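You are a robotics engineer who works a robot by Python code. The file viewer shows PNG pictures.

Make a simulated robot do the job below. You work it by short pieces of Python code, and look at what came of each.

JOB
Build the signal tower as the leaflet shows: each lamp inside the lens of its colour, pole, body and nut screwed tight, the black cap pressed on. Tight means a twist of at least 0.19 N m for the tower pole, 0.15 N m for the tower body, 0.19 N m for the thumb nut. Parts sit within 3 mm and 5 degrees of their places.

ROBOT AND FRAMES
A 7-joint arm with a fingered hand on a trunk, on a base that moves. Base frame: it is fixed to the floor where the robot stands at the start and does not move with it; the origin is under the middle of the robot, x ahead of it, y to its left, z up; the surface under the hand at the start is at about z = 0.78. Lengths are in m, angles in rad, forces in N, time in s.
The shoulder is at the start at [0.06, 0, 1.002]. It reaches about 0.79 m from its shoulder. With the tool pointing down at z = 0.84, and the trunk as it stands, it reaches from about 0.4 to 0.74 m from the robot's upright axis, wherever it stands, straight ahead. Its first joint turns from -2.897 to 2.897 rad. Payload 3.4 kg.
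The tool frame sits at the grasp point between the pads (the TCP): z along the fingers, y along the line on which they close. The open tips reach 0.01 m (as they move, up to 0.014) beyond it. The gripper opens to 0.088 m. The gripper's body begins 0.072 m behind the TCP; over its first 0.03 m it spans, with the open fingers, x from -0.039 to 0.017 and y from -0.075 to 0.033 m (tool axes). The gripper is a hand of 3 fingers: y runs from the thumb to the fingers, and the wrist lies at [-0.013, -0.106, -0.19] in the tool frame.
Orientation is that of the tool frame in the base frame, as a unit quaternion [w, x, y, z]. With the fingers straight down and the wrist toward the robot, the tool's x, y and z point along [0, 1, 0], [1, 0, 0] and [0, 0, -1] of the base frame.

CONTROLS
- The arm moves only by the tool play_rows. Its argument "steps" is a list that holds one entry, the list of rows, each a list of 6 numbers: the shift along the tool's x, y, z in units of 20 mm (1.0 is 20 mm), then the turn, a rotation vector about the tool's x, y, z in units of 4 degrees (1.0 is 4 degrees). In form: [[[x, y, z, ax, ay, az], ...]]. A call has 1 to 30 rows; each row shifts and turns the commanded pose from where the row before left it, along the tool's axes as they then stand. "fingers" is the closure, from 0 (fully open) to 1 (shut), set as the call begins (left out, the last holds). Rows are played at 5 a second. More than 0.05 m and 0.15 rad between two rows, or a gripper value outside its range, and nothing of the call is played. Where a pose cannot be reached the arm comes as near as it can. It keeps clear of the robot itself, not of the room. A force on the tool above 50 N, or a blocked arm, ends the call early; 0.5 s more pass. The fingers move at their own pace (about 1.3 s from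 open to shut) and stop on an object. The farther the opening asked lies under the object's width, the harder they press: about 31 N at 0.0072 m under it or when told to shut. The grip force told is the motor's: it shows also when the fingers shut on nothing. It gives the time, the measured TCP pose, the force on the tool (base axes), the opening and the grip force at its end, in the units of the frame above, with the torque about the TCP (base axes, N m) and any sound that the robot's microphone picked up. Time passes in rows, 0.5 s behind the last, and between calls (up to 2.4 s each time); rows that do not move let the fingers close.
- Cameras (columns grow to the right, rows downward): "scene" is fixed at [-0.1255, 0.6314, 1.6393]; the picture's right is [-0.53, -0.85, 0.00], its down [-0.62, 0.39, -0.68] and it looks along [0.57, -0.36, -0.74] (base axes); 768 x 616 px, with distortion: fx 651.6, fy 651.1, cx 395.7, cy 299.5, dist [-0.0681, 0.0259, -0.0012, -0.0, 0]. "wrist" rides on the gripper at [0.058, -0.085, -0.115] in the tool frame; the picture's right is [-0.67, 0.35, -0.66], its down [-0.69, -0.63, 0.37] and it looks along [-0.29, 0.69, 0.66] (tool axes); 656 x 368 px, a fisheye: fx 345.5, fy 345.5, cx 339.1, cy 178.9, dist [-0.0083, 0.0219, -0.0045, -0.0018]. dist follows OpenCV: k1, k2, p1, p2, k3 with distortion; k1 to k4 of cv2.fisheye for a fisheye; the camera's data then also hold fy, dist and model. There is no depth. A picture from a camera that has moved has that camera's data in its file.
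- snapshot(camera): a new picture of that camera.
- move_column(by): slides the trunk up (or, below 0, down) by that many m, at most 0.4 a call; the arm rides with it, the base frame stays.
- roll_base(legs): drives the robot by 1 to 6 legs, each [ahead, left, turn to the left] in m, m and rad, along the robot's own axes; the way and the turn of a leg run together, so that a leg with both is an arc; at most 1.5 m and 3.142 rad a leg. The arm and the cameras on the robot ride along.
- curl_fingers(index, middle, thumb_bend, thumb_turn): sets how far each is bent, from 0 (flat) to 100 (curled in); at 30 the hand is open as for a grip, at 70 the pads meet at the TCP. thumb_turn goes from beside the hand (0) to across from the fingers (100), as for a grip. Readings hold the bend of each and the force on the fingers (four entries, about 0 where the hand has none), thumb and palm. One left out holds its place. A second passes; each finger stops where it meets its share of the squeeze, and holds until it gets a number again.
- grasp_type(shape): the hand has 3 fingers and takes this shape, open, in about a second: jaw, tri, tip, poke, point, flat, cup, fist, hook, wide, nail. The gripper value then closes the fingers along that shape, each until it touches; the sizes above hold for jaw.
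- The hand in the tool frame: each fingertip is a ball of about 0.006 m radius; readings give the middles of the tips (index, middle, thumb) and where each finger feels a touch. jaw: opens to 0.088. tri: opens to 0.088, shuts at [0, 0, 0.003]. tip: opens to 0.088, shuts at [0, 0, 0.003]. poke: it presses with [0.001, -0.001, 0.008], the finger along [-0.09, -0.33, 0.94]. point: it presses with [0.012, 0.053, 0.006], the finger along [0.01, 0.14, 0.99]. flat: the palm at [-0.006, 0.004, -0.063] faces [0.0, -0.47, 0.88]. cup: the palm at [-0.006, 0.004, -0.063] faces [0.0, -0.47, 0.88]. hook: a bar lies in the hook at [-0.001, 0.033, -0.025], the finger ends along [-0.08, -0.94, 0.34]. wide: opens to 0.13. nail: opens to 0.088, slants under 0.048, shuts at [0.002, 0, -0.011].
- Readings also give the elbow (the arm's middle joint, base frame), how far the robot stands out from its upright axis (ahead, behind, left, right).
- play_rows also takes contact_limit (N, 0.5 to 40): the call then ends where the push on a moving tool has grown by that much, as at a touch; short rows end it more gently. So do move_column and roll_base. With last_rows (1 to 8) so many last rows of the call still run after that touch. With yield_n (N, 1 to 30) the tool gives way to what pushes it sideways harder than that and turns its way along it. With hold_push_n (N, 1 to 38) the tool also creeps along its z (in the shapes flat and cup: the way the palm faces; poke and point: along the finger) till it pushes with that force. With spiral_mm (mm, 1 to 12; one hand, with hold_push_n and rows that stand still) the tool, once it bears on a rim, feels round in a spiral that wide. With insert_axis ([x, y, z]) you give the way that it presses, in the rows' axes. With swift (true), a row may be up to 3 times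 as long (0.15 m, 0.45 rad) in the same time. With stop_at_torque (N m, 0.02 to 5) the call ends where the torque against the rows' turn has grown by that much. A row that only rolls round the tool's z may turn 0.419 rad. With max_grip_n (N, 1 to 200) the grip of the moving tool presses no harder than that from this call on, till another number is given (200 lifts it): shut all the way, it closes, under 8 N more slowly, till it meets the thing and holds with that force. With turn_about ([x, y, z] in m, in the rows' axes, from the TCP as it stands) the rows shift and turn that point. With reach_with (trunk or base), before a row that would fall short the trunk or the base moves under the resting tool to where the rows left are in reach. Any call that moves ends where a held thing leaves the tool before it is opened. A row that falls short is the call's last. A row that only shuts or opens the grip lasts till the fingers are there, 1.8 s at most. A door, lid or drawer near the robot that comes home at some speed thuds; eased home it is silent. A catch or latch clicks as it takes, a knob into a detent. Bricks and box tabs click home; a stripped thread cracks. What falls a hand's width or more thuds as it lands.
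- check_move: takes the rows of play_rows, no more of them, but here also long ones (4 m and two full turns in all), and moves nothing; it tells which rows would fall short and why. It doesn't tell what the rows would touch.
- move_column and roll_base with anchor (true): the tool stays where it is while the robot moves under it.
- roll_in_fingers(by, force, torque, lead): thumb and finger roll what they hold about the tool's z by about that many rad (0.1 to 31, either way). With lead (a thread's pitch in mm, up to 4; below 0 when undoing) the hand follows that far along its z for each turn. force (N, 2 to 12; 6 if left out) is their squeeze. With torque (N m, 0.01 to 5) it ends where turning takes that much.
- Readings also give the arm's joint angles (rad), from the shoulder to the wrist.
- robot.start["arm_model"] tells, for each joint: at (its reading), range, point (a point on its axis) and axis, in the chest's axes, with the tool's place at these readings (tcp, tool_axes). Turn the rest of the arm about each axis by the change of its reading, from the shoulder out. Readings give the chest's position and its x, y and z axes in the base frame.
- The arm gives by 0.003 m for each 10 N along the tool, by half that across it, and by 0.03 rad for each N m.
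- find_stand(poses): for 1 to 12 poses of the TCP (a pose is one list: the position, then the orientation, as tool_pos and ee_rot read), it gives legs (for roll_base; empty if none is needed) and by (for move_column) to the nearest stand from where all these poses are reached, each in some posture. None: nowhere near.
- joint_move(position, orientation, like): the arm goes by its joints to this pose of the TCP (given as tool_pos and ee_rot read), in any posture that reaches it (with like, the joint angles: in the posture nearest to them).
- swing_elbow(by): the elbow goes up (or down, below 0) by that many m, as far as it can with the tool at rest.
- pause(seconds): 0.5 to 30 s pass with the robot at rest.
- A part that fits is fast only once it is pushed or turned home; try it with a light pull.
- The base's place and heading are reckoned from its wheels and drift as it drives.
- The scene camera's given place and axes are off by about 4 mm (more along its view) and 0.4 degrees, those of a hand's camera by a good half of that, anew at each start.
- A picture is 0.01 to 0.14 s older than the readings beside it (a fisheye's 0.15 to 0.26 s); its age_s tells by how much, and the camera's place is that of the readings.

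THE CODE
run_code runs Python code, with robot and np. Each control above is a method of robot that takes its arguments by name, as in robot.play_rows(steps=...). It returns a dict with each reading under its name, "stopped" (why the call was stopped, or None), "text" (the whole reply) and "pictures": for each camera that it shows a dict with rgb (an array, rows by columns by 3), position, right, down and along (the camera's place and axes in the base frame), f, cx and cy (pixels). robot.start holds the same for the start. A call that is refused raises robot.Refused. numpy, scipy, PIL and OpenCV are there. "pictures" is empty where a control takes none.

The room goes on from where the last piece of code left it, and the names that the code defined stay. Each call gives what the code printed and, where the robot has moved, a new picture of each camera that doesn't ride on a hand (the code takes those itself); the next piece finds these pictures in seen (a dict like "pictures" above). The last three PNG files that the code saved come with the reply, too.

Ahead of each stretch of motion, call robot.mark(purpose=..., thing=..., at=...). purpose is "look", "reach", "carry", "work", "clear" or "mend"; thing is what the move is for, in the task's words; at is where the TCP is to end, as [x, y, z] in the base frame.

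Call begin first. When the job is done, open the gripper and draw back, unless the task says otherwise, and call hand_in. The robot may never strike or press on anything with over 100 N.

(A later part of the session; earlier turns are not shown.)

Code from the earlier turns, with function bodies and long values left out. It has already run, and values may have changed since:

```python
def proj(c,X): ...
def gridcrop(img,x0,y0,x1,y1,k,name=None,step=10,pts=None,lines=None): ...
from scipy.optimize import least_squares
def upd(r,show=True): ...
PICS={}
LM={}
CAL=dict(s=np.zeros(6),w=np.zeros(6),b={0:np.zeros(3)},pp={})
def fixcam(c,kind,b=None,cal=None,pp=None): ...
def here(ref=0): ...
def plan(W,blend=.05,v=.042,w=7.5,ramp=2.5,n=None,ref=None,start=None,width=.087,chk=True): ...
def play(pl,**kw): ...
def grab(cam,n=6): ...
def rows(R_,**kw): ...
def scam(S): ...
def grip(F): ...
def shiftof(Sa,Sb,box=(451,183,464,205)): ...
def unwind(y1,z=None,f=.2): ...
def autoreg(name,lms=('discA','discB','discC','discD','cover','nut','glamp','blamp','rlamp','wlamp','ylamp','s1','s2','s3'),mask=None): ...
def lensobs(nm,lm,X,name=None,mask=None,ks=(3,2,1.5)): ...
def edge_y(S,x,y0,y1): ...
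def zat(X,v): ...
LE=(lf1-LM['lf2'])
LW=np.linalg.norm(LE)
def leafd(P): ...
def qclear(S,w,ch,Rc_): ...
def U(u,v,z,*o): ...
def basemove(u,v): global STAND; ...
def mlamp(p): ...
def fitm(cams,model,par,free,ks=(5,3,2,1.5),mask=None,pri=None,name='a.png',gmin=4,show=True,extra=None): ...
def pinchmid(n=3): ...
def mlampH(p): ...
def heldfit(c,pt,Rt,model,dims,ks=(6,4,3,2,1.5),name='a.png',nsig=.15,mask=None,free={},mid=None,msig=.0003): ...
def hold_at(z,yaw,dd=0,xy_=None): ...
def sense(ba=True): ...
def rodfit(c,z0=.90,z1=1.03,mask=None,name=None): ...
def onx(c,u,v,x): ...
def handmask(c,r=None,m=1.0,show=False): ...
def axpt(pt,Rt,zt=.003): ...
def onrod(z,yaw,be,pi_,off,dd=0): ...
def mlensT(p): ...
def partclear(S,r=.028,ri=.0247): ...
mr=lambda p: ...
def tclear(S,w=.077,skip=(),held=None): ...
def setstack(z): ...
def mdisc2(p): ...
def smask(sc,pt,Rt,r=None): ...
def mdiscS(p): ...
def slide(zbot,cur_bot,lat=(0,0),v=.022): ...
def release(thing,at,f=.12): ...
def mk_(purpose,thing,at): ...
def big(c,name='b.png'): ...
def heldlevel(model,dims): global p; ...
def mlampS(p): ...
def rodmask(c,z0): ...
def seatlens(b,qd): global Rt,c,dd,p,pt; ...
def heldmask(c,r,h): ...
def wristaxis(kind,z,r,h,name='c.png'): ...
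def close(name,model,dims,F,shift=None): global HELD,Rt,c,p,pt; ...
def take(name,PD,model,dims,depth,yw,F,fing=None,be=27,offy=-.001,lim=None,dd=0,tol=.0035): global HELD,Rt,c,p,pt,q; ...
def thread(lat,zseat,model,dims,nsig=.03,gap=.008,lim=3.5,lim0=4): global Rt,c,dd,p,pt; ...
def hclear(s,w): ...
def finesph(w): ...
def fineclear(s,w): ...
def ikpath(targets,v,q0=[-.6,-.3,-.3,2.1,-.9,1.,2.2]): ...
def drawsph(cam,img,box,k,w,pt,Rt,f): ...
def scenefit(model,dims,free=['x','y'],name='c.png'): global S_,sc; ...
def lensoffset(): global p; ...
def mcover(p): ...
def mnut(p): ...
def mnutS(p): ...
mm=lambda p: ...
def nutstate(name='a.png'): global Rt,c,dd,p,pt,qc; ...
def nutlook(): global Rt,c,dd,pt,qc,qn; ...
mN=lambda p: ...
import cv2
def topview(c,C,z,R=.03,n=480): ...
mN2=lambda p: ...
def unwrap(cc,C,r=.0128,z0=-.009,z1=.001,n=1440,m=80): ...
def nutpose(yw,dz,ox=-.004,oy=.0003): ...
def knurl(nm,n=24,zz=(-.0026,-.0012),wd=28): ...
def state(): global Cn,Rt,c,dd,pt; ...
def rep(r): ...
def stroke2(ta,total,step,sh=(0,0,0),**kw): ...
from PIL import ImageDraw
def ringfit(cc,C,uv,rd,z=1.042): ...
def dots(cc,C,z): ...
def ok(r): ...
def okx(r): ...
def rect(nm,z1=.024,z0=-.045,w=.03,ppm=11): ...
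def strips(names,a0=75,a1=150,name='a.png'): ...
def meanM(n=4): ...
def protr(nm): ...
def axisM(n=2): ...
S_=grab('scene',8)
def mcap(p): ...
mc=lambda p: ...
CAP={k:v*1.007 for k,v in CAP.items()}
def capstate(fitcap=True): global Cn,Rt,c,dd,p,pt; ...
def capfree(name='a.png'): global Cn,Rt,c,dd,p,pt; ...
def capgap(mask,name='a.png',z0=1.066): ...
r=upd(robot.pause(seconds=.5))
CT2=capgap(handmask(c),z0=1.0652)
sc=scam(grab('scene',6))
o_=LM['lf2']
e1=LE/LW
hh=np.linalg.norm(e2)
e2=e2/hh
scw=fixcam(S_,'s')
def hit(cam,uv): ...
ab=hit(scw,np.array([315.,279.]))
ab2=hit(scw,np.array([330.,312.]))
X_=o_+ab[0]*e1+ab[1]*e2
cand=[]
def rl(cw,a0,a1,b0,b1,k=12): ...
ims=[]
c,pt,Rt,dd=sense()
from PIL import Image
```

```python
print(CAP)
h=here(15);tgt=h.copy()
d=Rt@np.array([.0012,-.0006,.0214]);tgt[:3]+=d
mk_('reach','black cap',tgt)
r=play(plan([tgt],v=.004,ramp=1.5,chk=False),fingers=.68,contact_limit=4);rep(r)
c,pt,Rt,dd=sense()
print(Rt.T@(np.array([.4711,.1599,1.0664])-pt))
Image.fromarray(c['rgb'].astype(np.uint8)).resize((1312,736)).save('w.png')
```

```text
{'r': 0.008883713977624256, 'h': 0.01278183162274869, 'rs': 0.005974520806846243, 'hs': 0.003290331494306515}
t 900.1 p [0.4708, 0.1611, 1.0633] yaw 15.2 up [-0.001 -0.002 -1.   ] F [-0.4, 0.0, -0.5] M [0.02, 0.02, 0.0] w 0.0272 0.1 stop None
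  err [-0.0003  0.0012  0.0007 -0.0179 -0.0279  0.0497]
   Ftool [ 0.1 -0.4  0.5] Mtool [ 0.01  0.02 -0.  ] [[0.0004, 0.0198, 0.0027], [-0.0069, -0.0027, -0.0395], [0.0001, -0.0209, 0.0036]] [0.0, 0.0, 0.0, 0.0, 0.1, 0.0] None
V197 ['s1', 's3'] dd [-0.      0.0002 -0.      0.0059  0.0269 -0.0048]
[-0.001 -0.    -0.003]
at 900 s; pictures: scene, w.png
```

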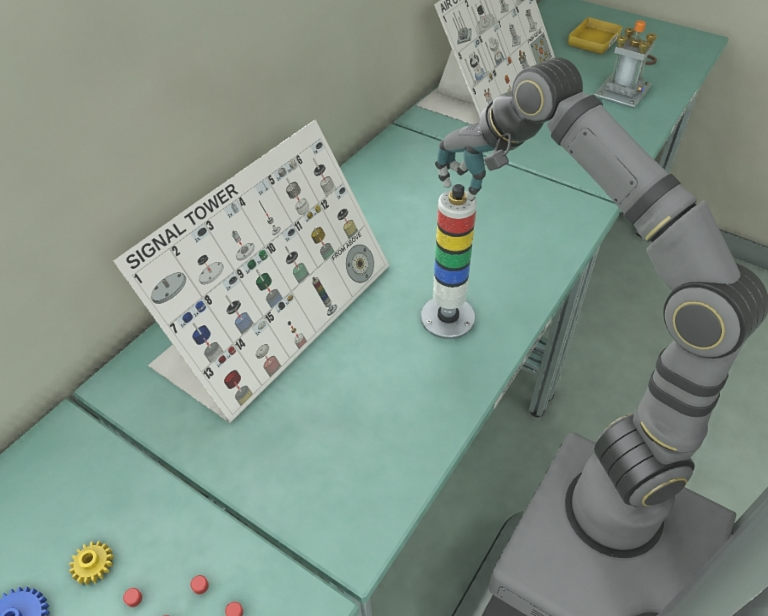

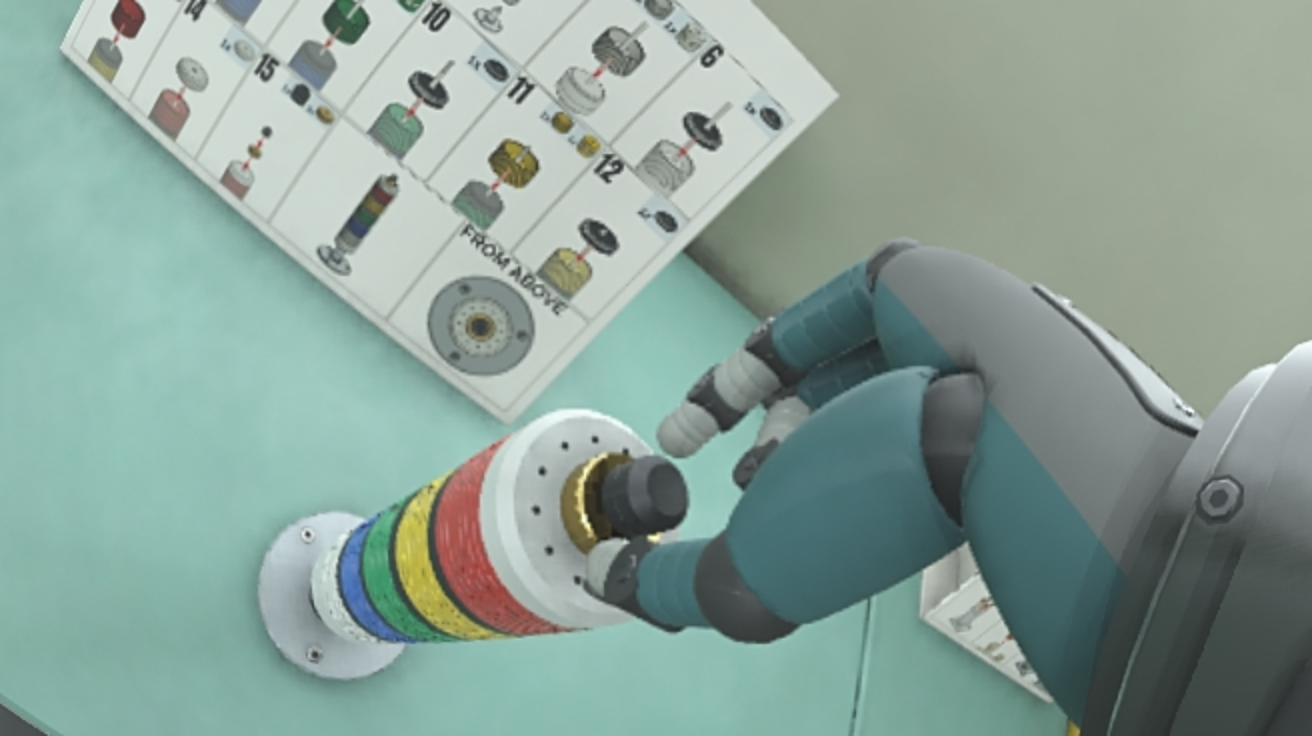

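```python
mk_('work','black cap',np.array(here(15)[:3])+[0,0,.001])
r=rows([[-.0011/.02,0,.0011/.02,0,0,0],[0]*6,[0]*6,[0]*6,[0]*6],fingers=1.0,max_grip_n=9);rep(r);print(r['text'][:900])
c,pt,Rt,dd=sense()
print(Rt.T@(np.array([.4711,.1599,1.0664])-pt))
Image.fromarray(c['rgb'].astype(np.uint8)).resize((1312,736)).save('w.png')
```

```text
t 901.6 p [0.4723, 0.1595, 1.0619] yaw 15.2 up [-0.001 -0.002 -1.   ] F [1.0, -0.5, -0.4] M [-0.03, 0.02, 0.01] w 0.0146 9.2 stop None
   Ftool [-0.1  0.1 -0.1] Mtool [ 0.03 -0.02 -0.01] [[0.0006, 0.0117, 0.003], [-0.0073, -0.0024, -0.0446], [-0.0002, -0.0129, 0.0023]] [8.1, 0.0, 0.1, 0.0, 7.8, 0.0] [[-0.0002, 0.0089, 0.0033], None, [0.0001, -0.009, 0.0027]]
time_s: 901.6
tool_pos: [0.4723, 0.1595, 1.0619]
ee_rot: [0.0, 0.607, 0.794, -0.001]
contact_force: [1.0, -0.5, -0.4]
mean force: [0.1, -0.04, 0.14]
moment: [-0.03, 0.02, 0.01]
grip_width: 0.0146
grip_force: 9.2
shape: tip
bend: [64.0, 97.0, 63.0, 100.0]
finger forces: [8.1, 0.0, 0.1, 0.0, 7.8, 0.0]
fingertips: [[0.0006, 0.0117, 0.003], [-0.0073, -0.0024, -0.0446], [-0.0002, -0.0129, 0.0023]]
touch: [[-0.0002, 0.0089, 0.0033], -, [0.0001, -0.009, 0.0027]]
joint angles: [-0.89, -0.169, -1.141, 1.286, -0.079, 1.281, -0.134]
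elbow: [0.0941, 0.0889, 1.1139]
joints allow a turn about the tool's z of: [1.571, -1.222]
trunk travel left (down, up): [-0.328, 0.262]
robot x, y, heading: [0.0189, 0.1, 0.431]
stands out: [0.474, 0.27, 0.277, 0.278]
chest position: [0.016, 0.1002, 0.8545]
chest axes: [[0.9082, 0.4185, 0.0005], [-0.4185, 0.9082, -0.0002], [-0.0005, 0.0, 1.0]]
V198 ['s1', 's3'] dd [ 0.0002  0.      0.0001  0.0016 -0.0049 -0.0292]
[ 0.0009 -0.0006 -0.0043]
at 902 s; pictures: scene, w.png
```

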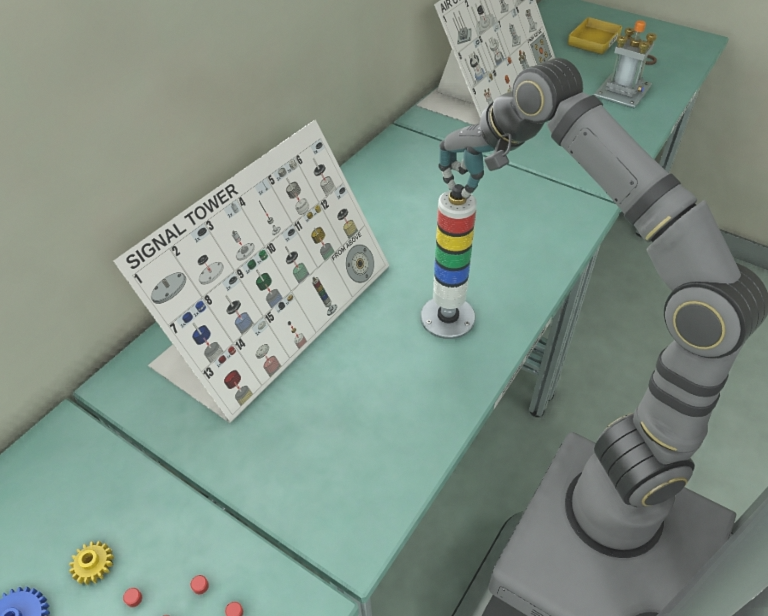

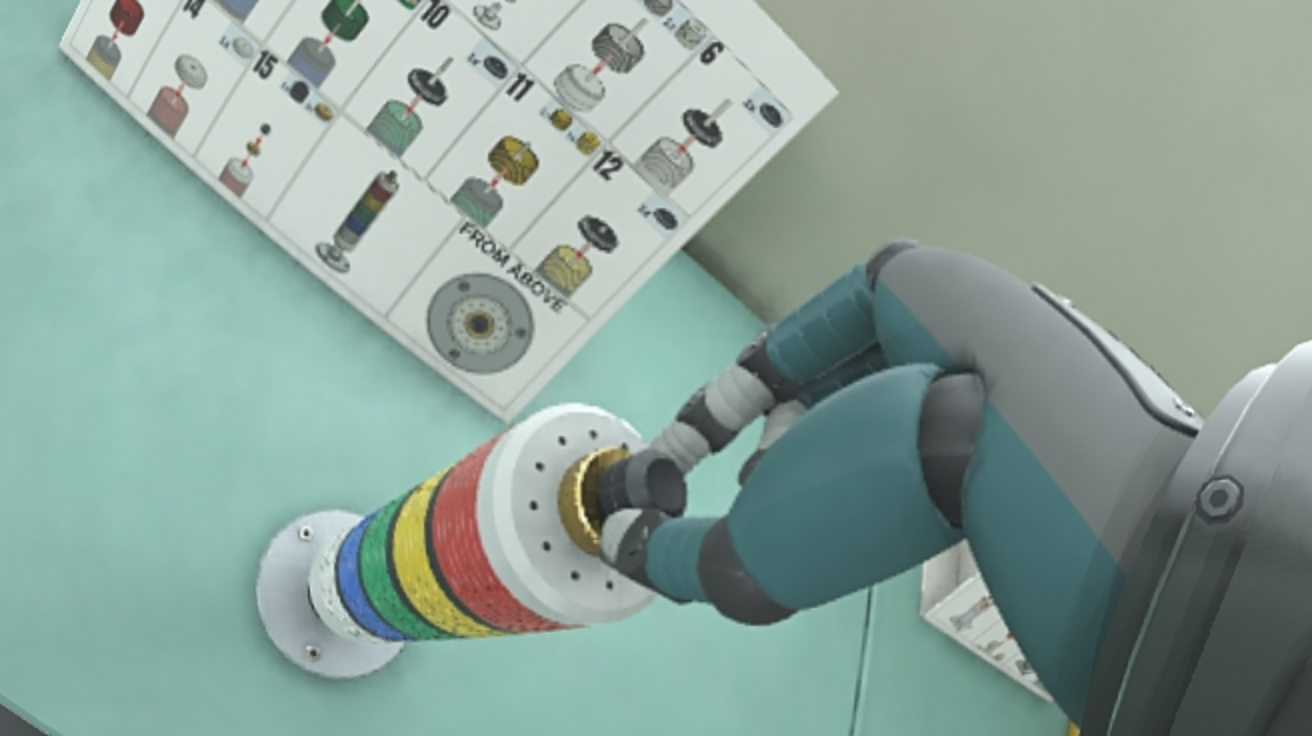

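```python
r=rows([[0,0,-.0005/.02,0,0,0]]*3+[[0]*6]*3);rep(r);print(r.get('heard'),r['text'][:300])
c,pt,Rt,dd=sense()
print(Rt.T@(np.array([.4711,.1599,1.0664])-pt))
try: print(capgap(handmask(c),z0=1.0664))
except Exception as e: print(e)
```

```text
t 903.0 p [0.4728, 0.1584, 1.0631] yaw 15.2 up [-0.001 -0.002 -1.   ] F [1.0, -0.4, -2.9] M [0.01, 0.01, -0.01] w 0.014 8.6 stop None
   Ftool [ 0.2 -0.   2.6] Mtool [0.01 0.01 0.01] [[0.0006, 0.0117, 0.003], [-0.0076, -0.0024, -0.0489], [-0.0002, -0.0129, 0.0023]] [7.7, 0.0, 0.0, 0.1, 7.5, 0.0] [[0.0004, 0.0093, 0.0031], None, [0.0003, -0.0095, 0.0018]]
None time_s: 903.0
tool_pos: [0.4728, 0.1584, 1.0631]
ee_rot: [0.0, 0.607, 0.794, -0.001]
contact_force: [1.0, -0.4, -2.9]
mean force: [-0.1, 0.18, -2.63]
moment: [0.01, 0.01, -0.01]
grip_width: 0.014
grip_force: 8.6
shape: tip
bend: [64.0, 100.0, 64.0, 100.0]
finger forces: [7.7, 0.0, 0.0, 0.1, 7.5, 0.0
V199 ['s1', 's3'] dd [ 0.     -0.0001  0.     -0.001  -0.0102 -0.0042]
[ 0.0013 -0.0006 -0.0042]
x=0.4711(0.0001) y=0.1597(0.0001) z=1.0662(0.0001) res px 0.17 n 148
cap gap 0.0026 cap top in tool [ 0.0011 -0.0007 -0.004 ]
[0.4711 0.1597 1.0662]
at 903 s; pictures: scene, a.png
```

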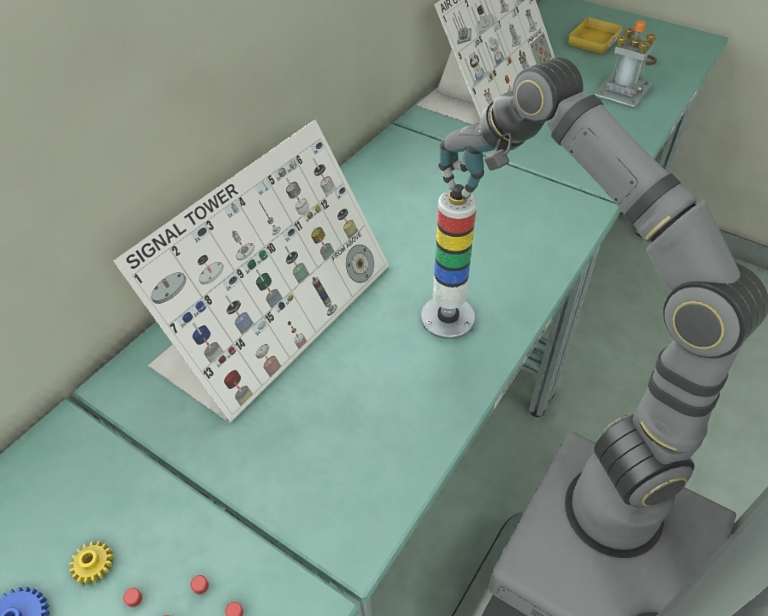

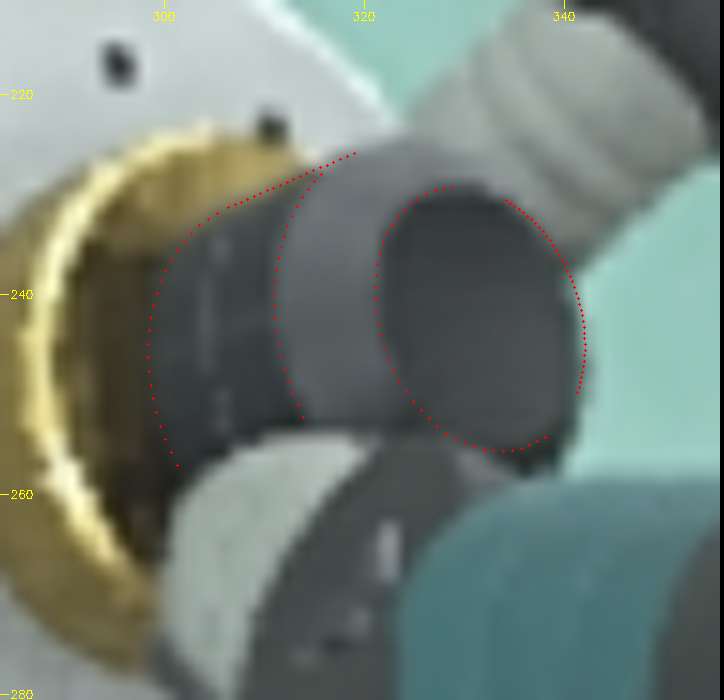

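```python
h=here(15)
end=h.copy();end[:3]=[.39,.17,1.16]
mid=h.copy();mid[2]+=.06
pl=plan([mid,end],blend=.04,v=.025,ramp=2.5,chk=False)
S_,R_=pl
R2=[[0,0,.0005/.02,0,0,0],[0.]*6,[0.]*6]+[list(map(float,a)) for a in R_]
print(len(R2),robot.check_move(steps=[R2])['text'][:300])
mk_('clear','black cap',end)
r=rows(R2,fingers=0.0);rep(r);print(r.get('heard'))
c,pt,Rt,dd=sense()
Image.fromarray(c['rgb'].astype(np.uint8)).resize((1312,736)).save('w.png')
s=robot.snapshot(camera='scene')['pictures']['scene']['rgb']
Image.fromarray(s[150:360,385:525].astype(np.uint8)).resize((700,1050),Image.LANCZOS).save('s.png')
```

```text
12 every row is in reach
fingertips at the last pose, as now bent (base frame): [[0.401, 0.174, 1.158], [0.389, 0.164, 1.21], [0.376, 0.167, 1.159]]
t 911.0 p [0.3894, 0.1721, 1.1621] yaw 15.2 up [ 0.  0. -1.] F [0.0, -0.1, -0.3] M [-0.02, 0.0, -0.02] w 0.0823 0.0 stop None
   Ftool [-0.1 -0.   0.3] Mtool [ 0.01 -0.02  0.02] [[0.0005, 0.0487, 0.0018], [-0.0073, -0.0044, -0.0393], [-0.0004, -0.05, 0.0005]] [0.1, 0.1, 0.0, 0.0, 0.1, 0.1] None
None
V200 ['s1', 's3'] dd [-0.0001  0.0004 -0.0002  0.0184  0.0705  0.014 ]
at 911 s; pictures: scene, w.png, s.png
```

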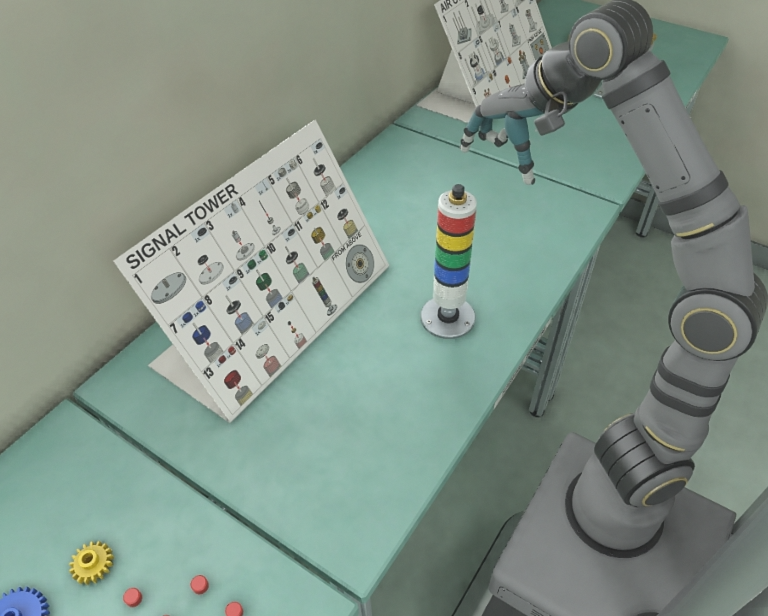

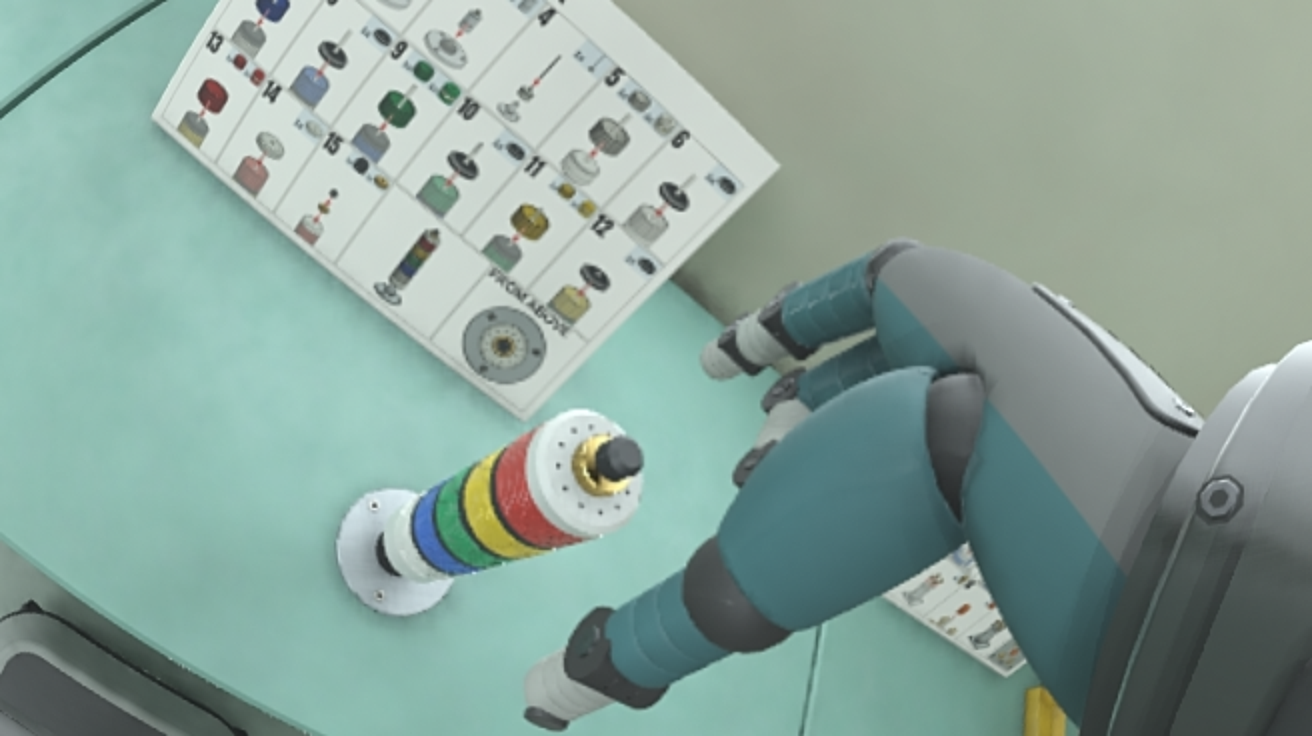

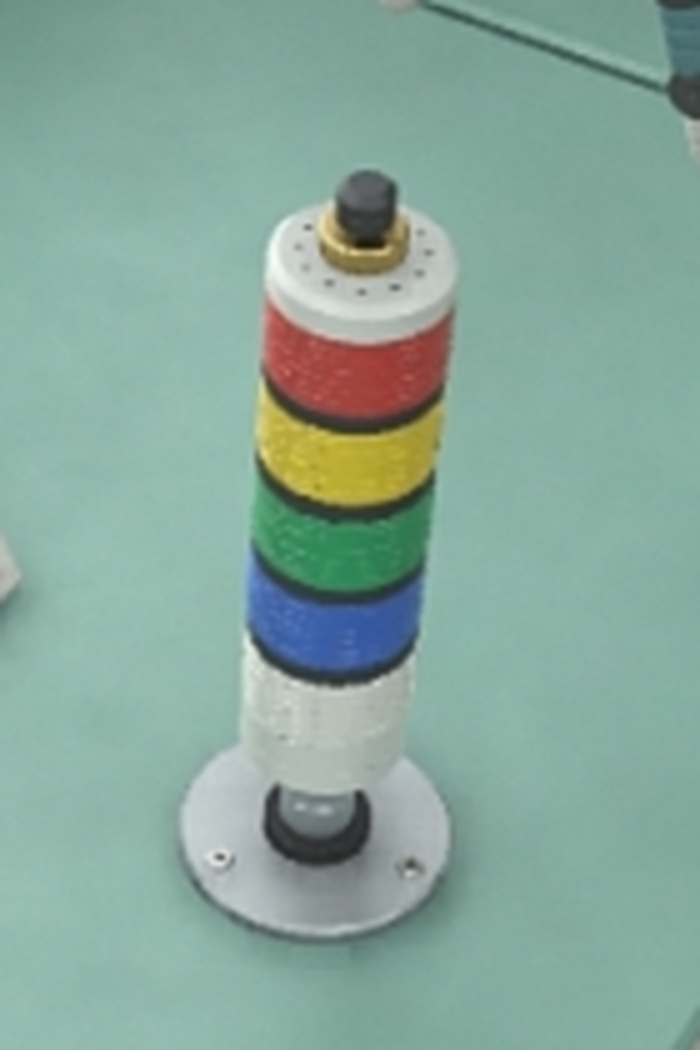

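Request:
hand_in()

```text
Handed in.
```

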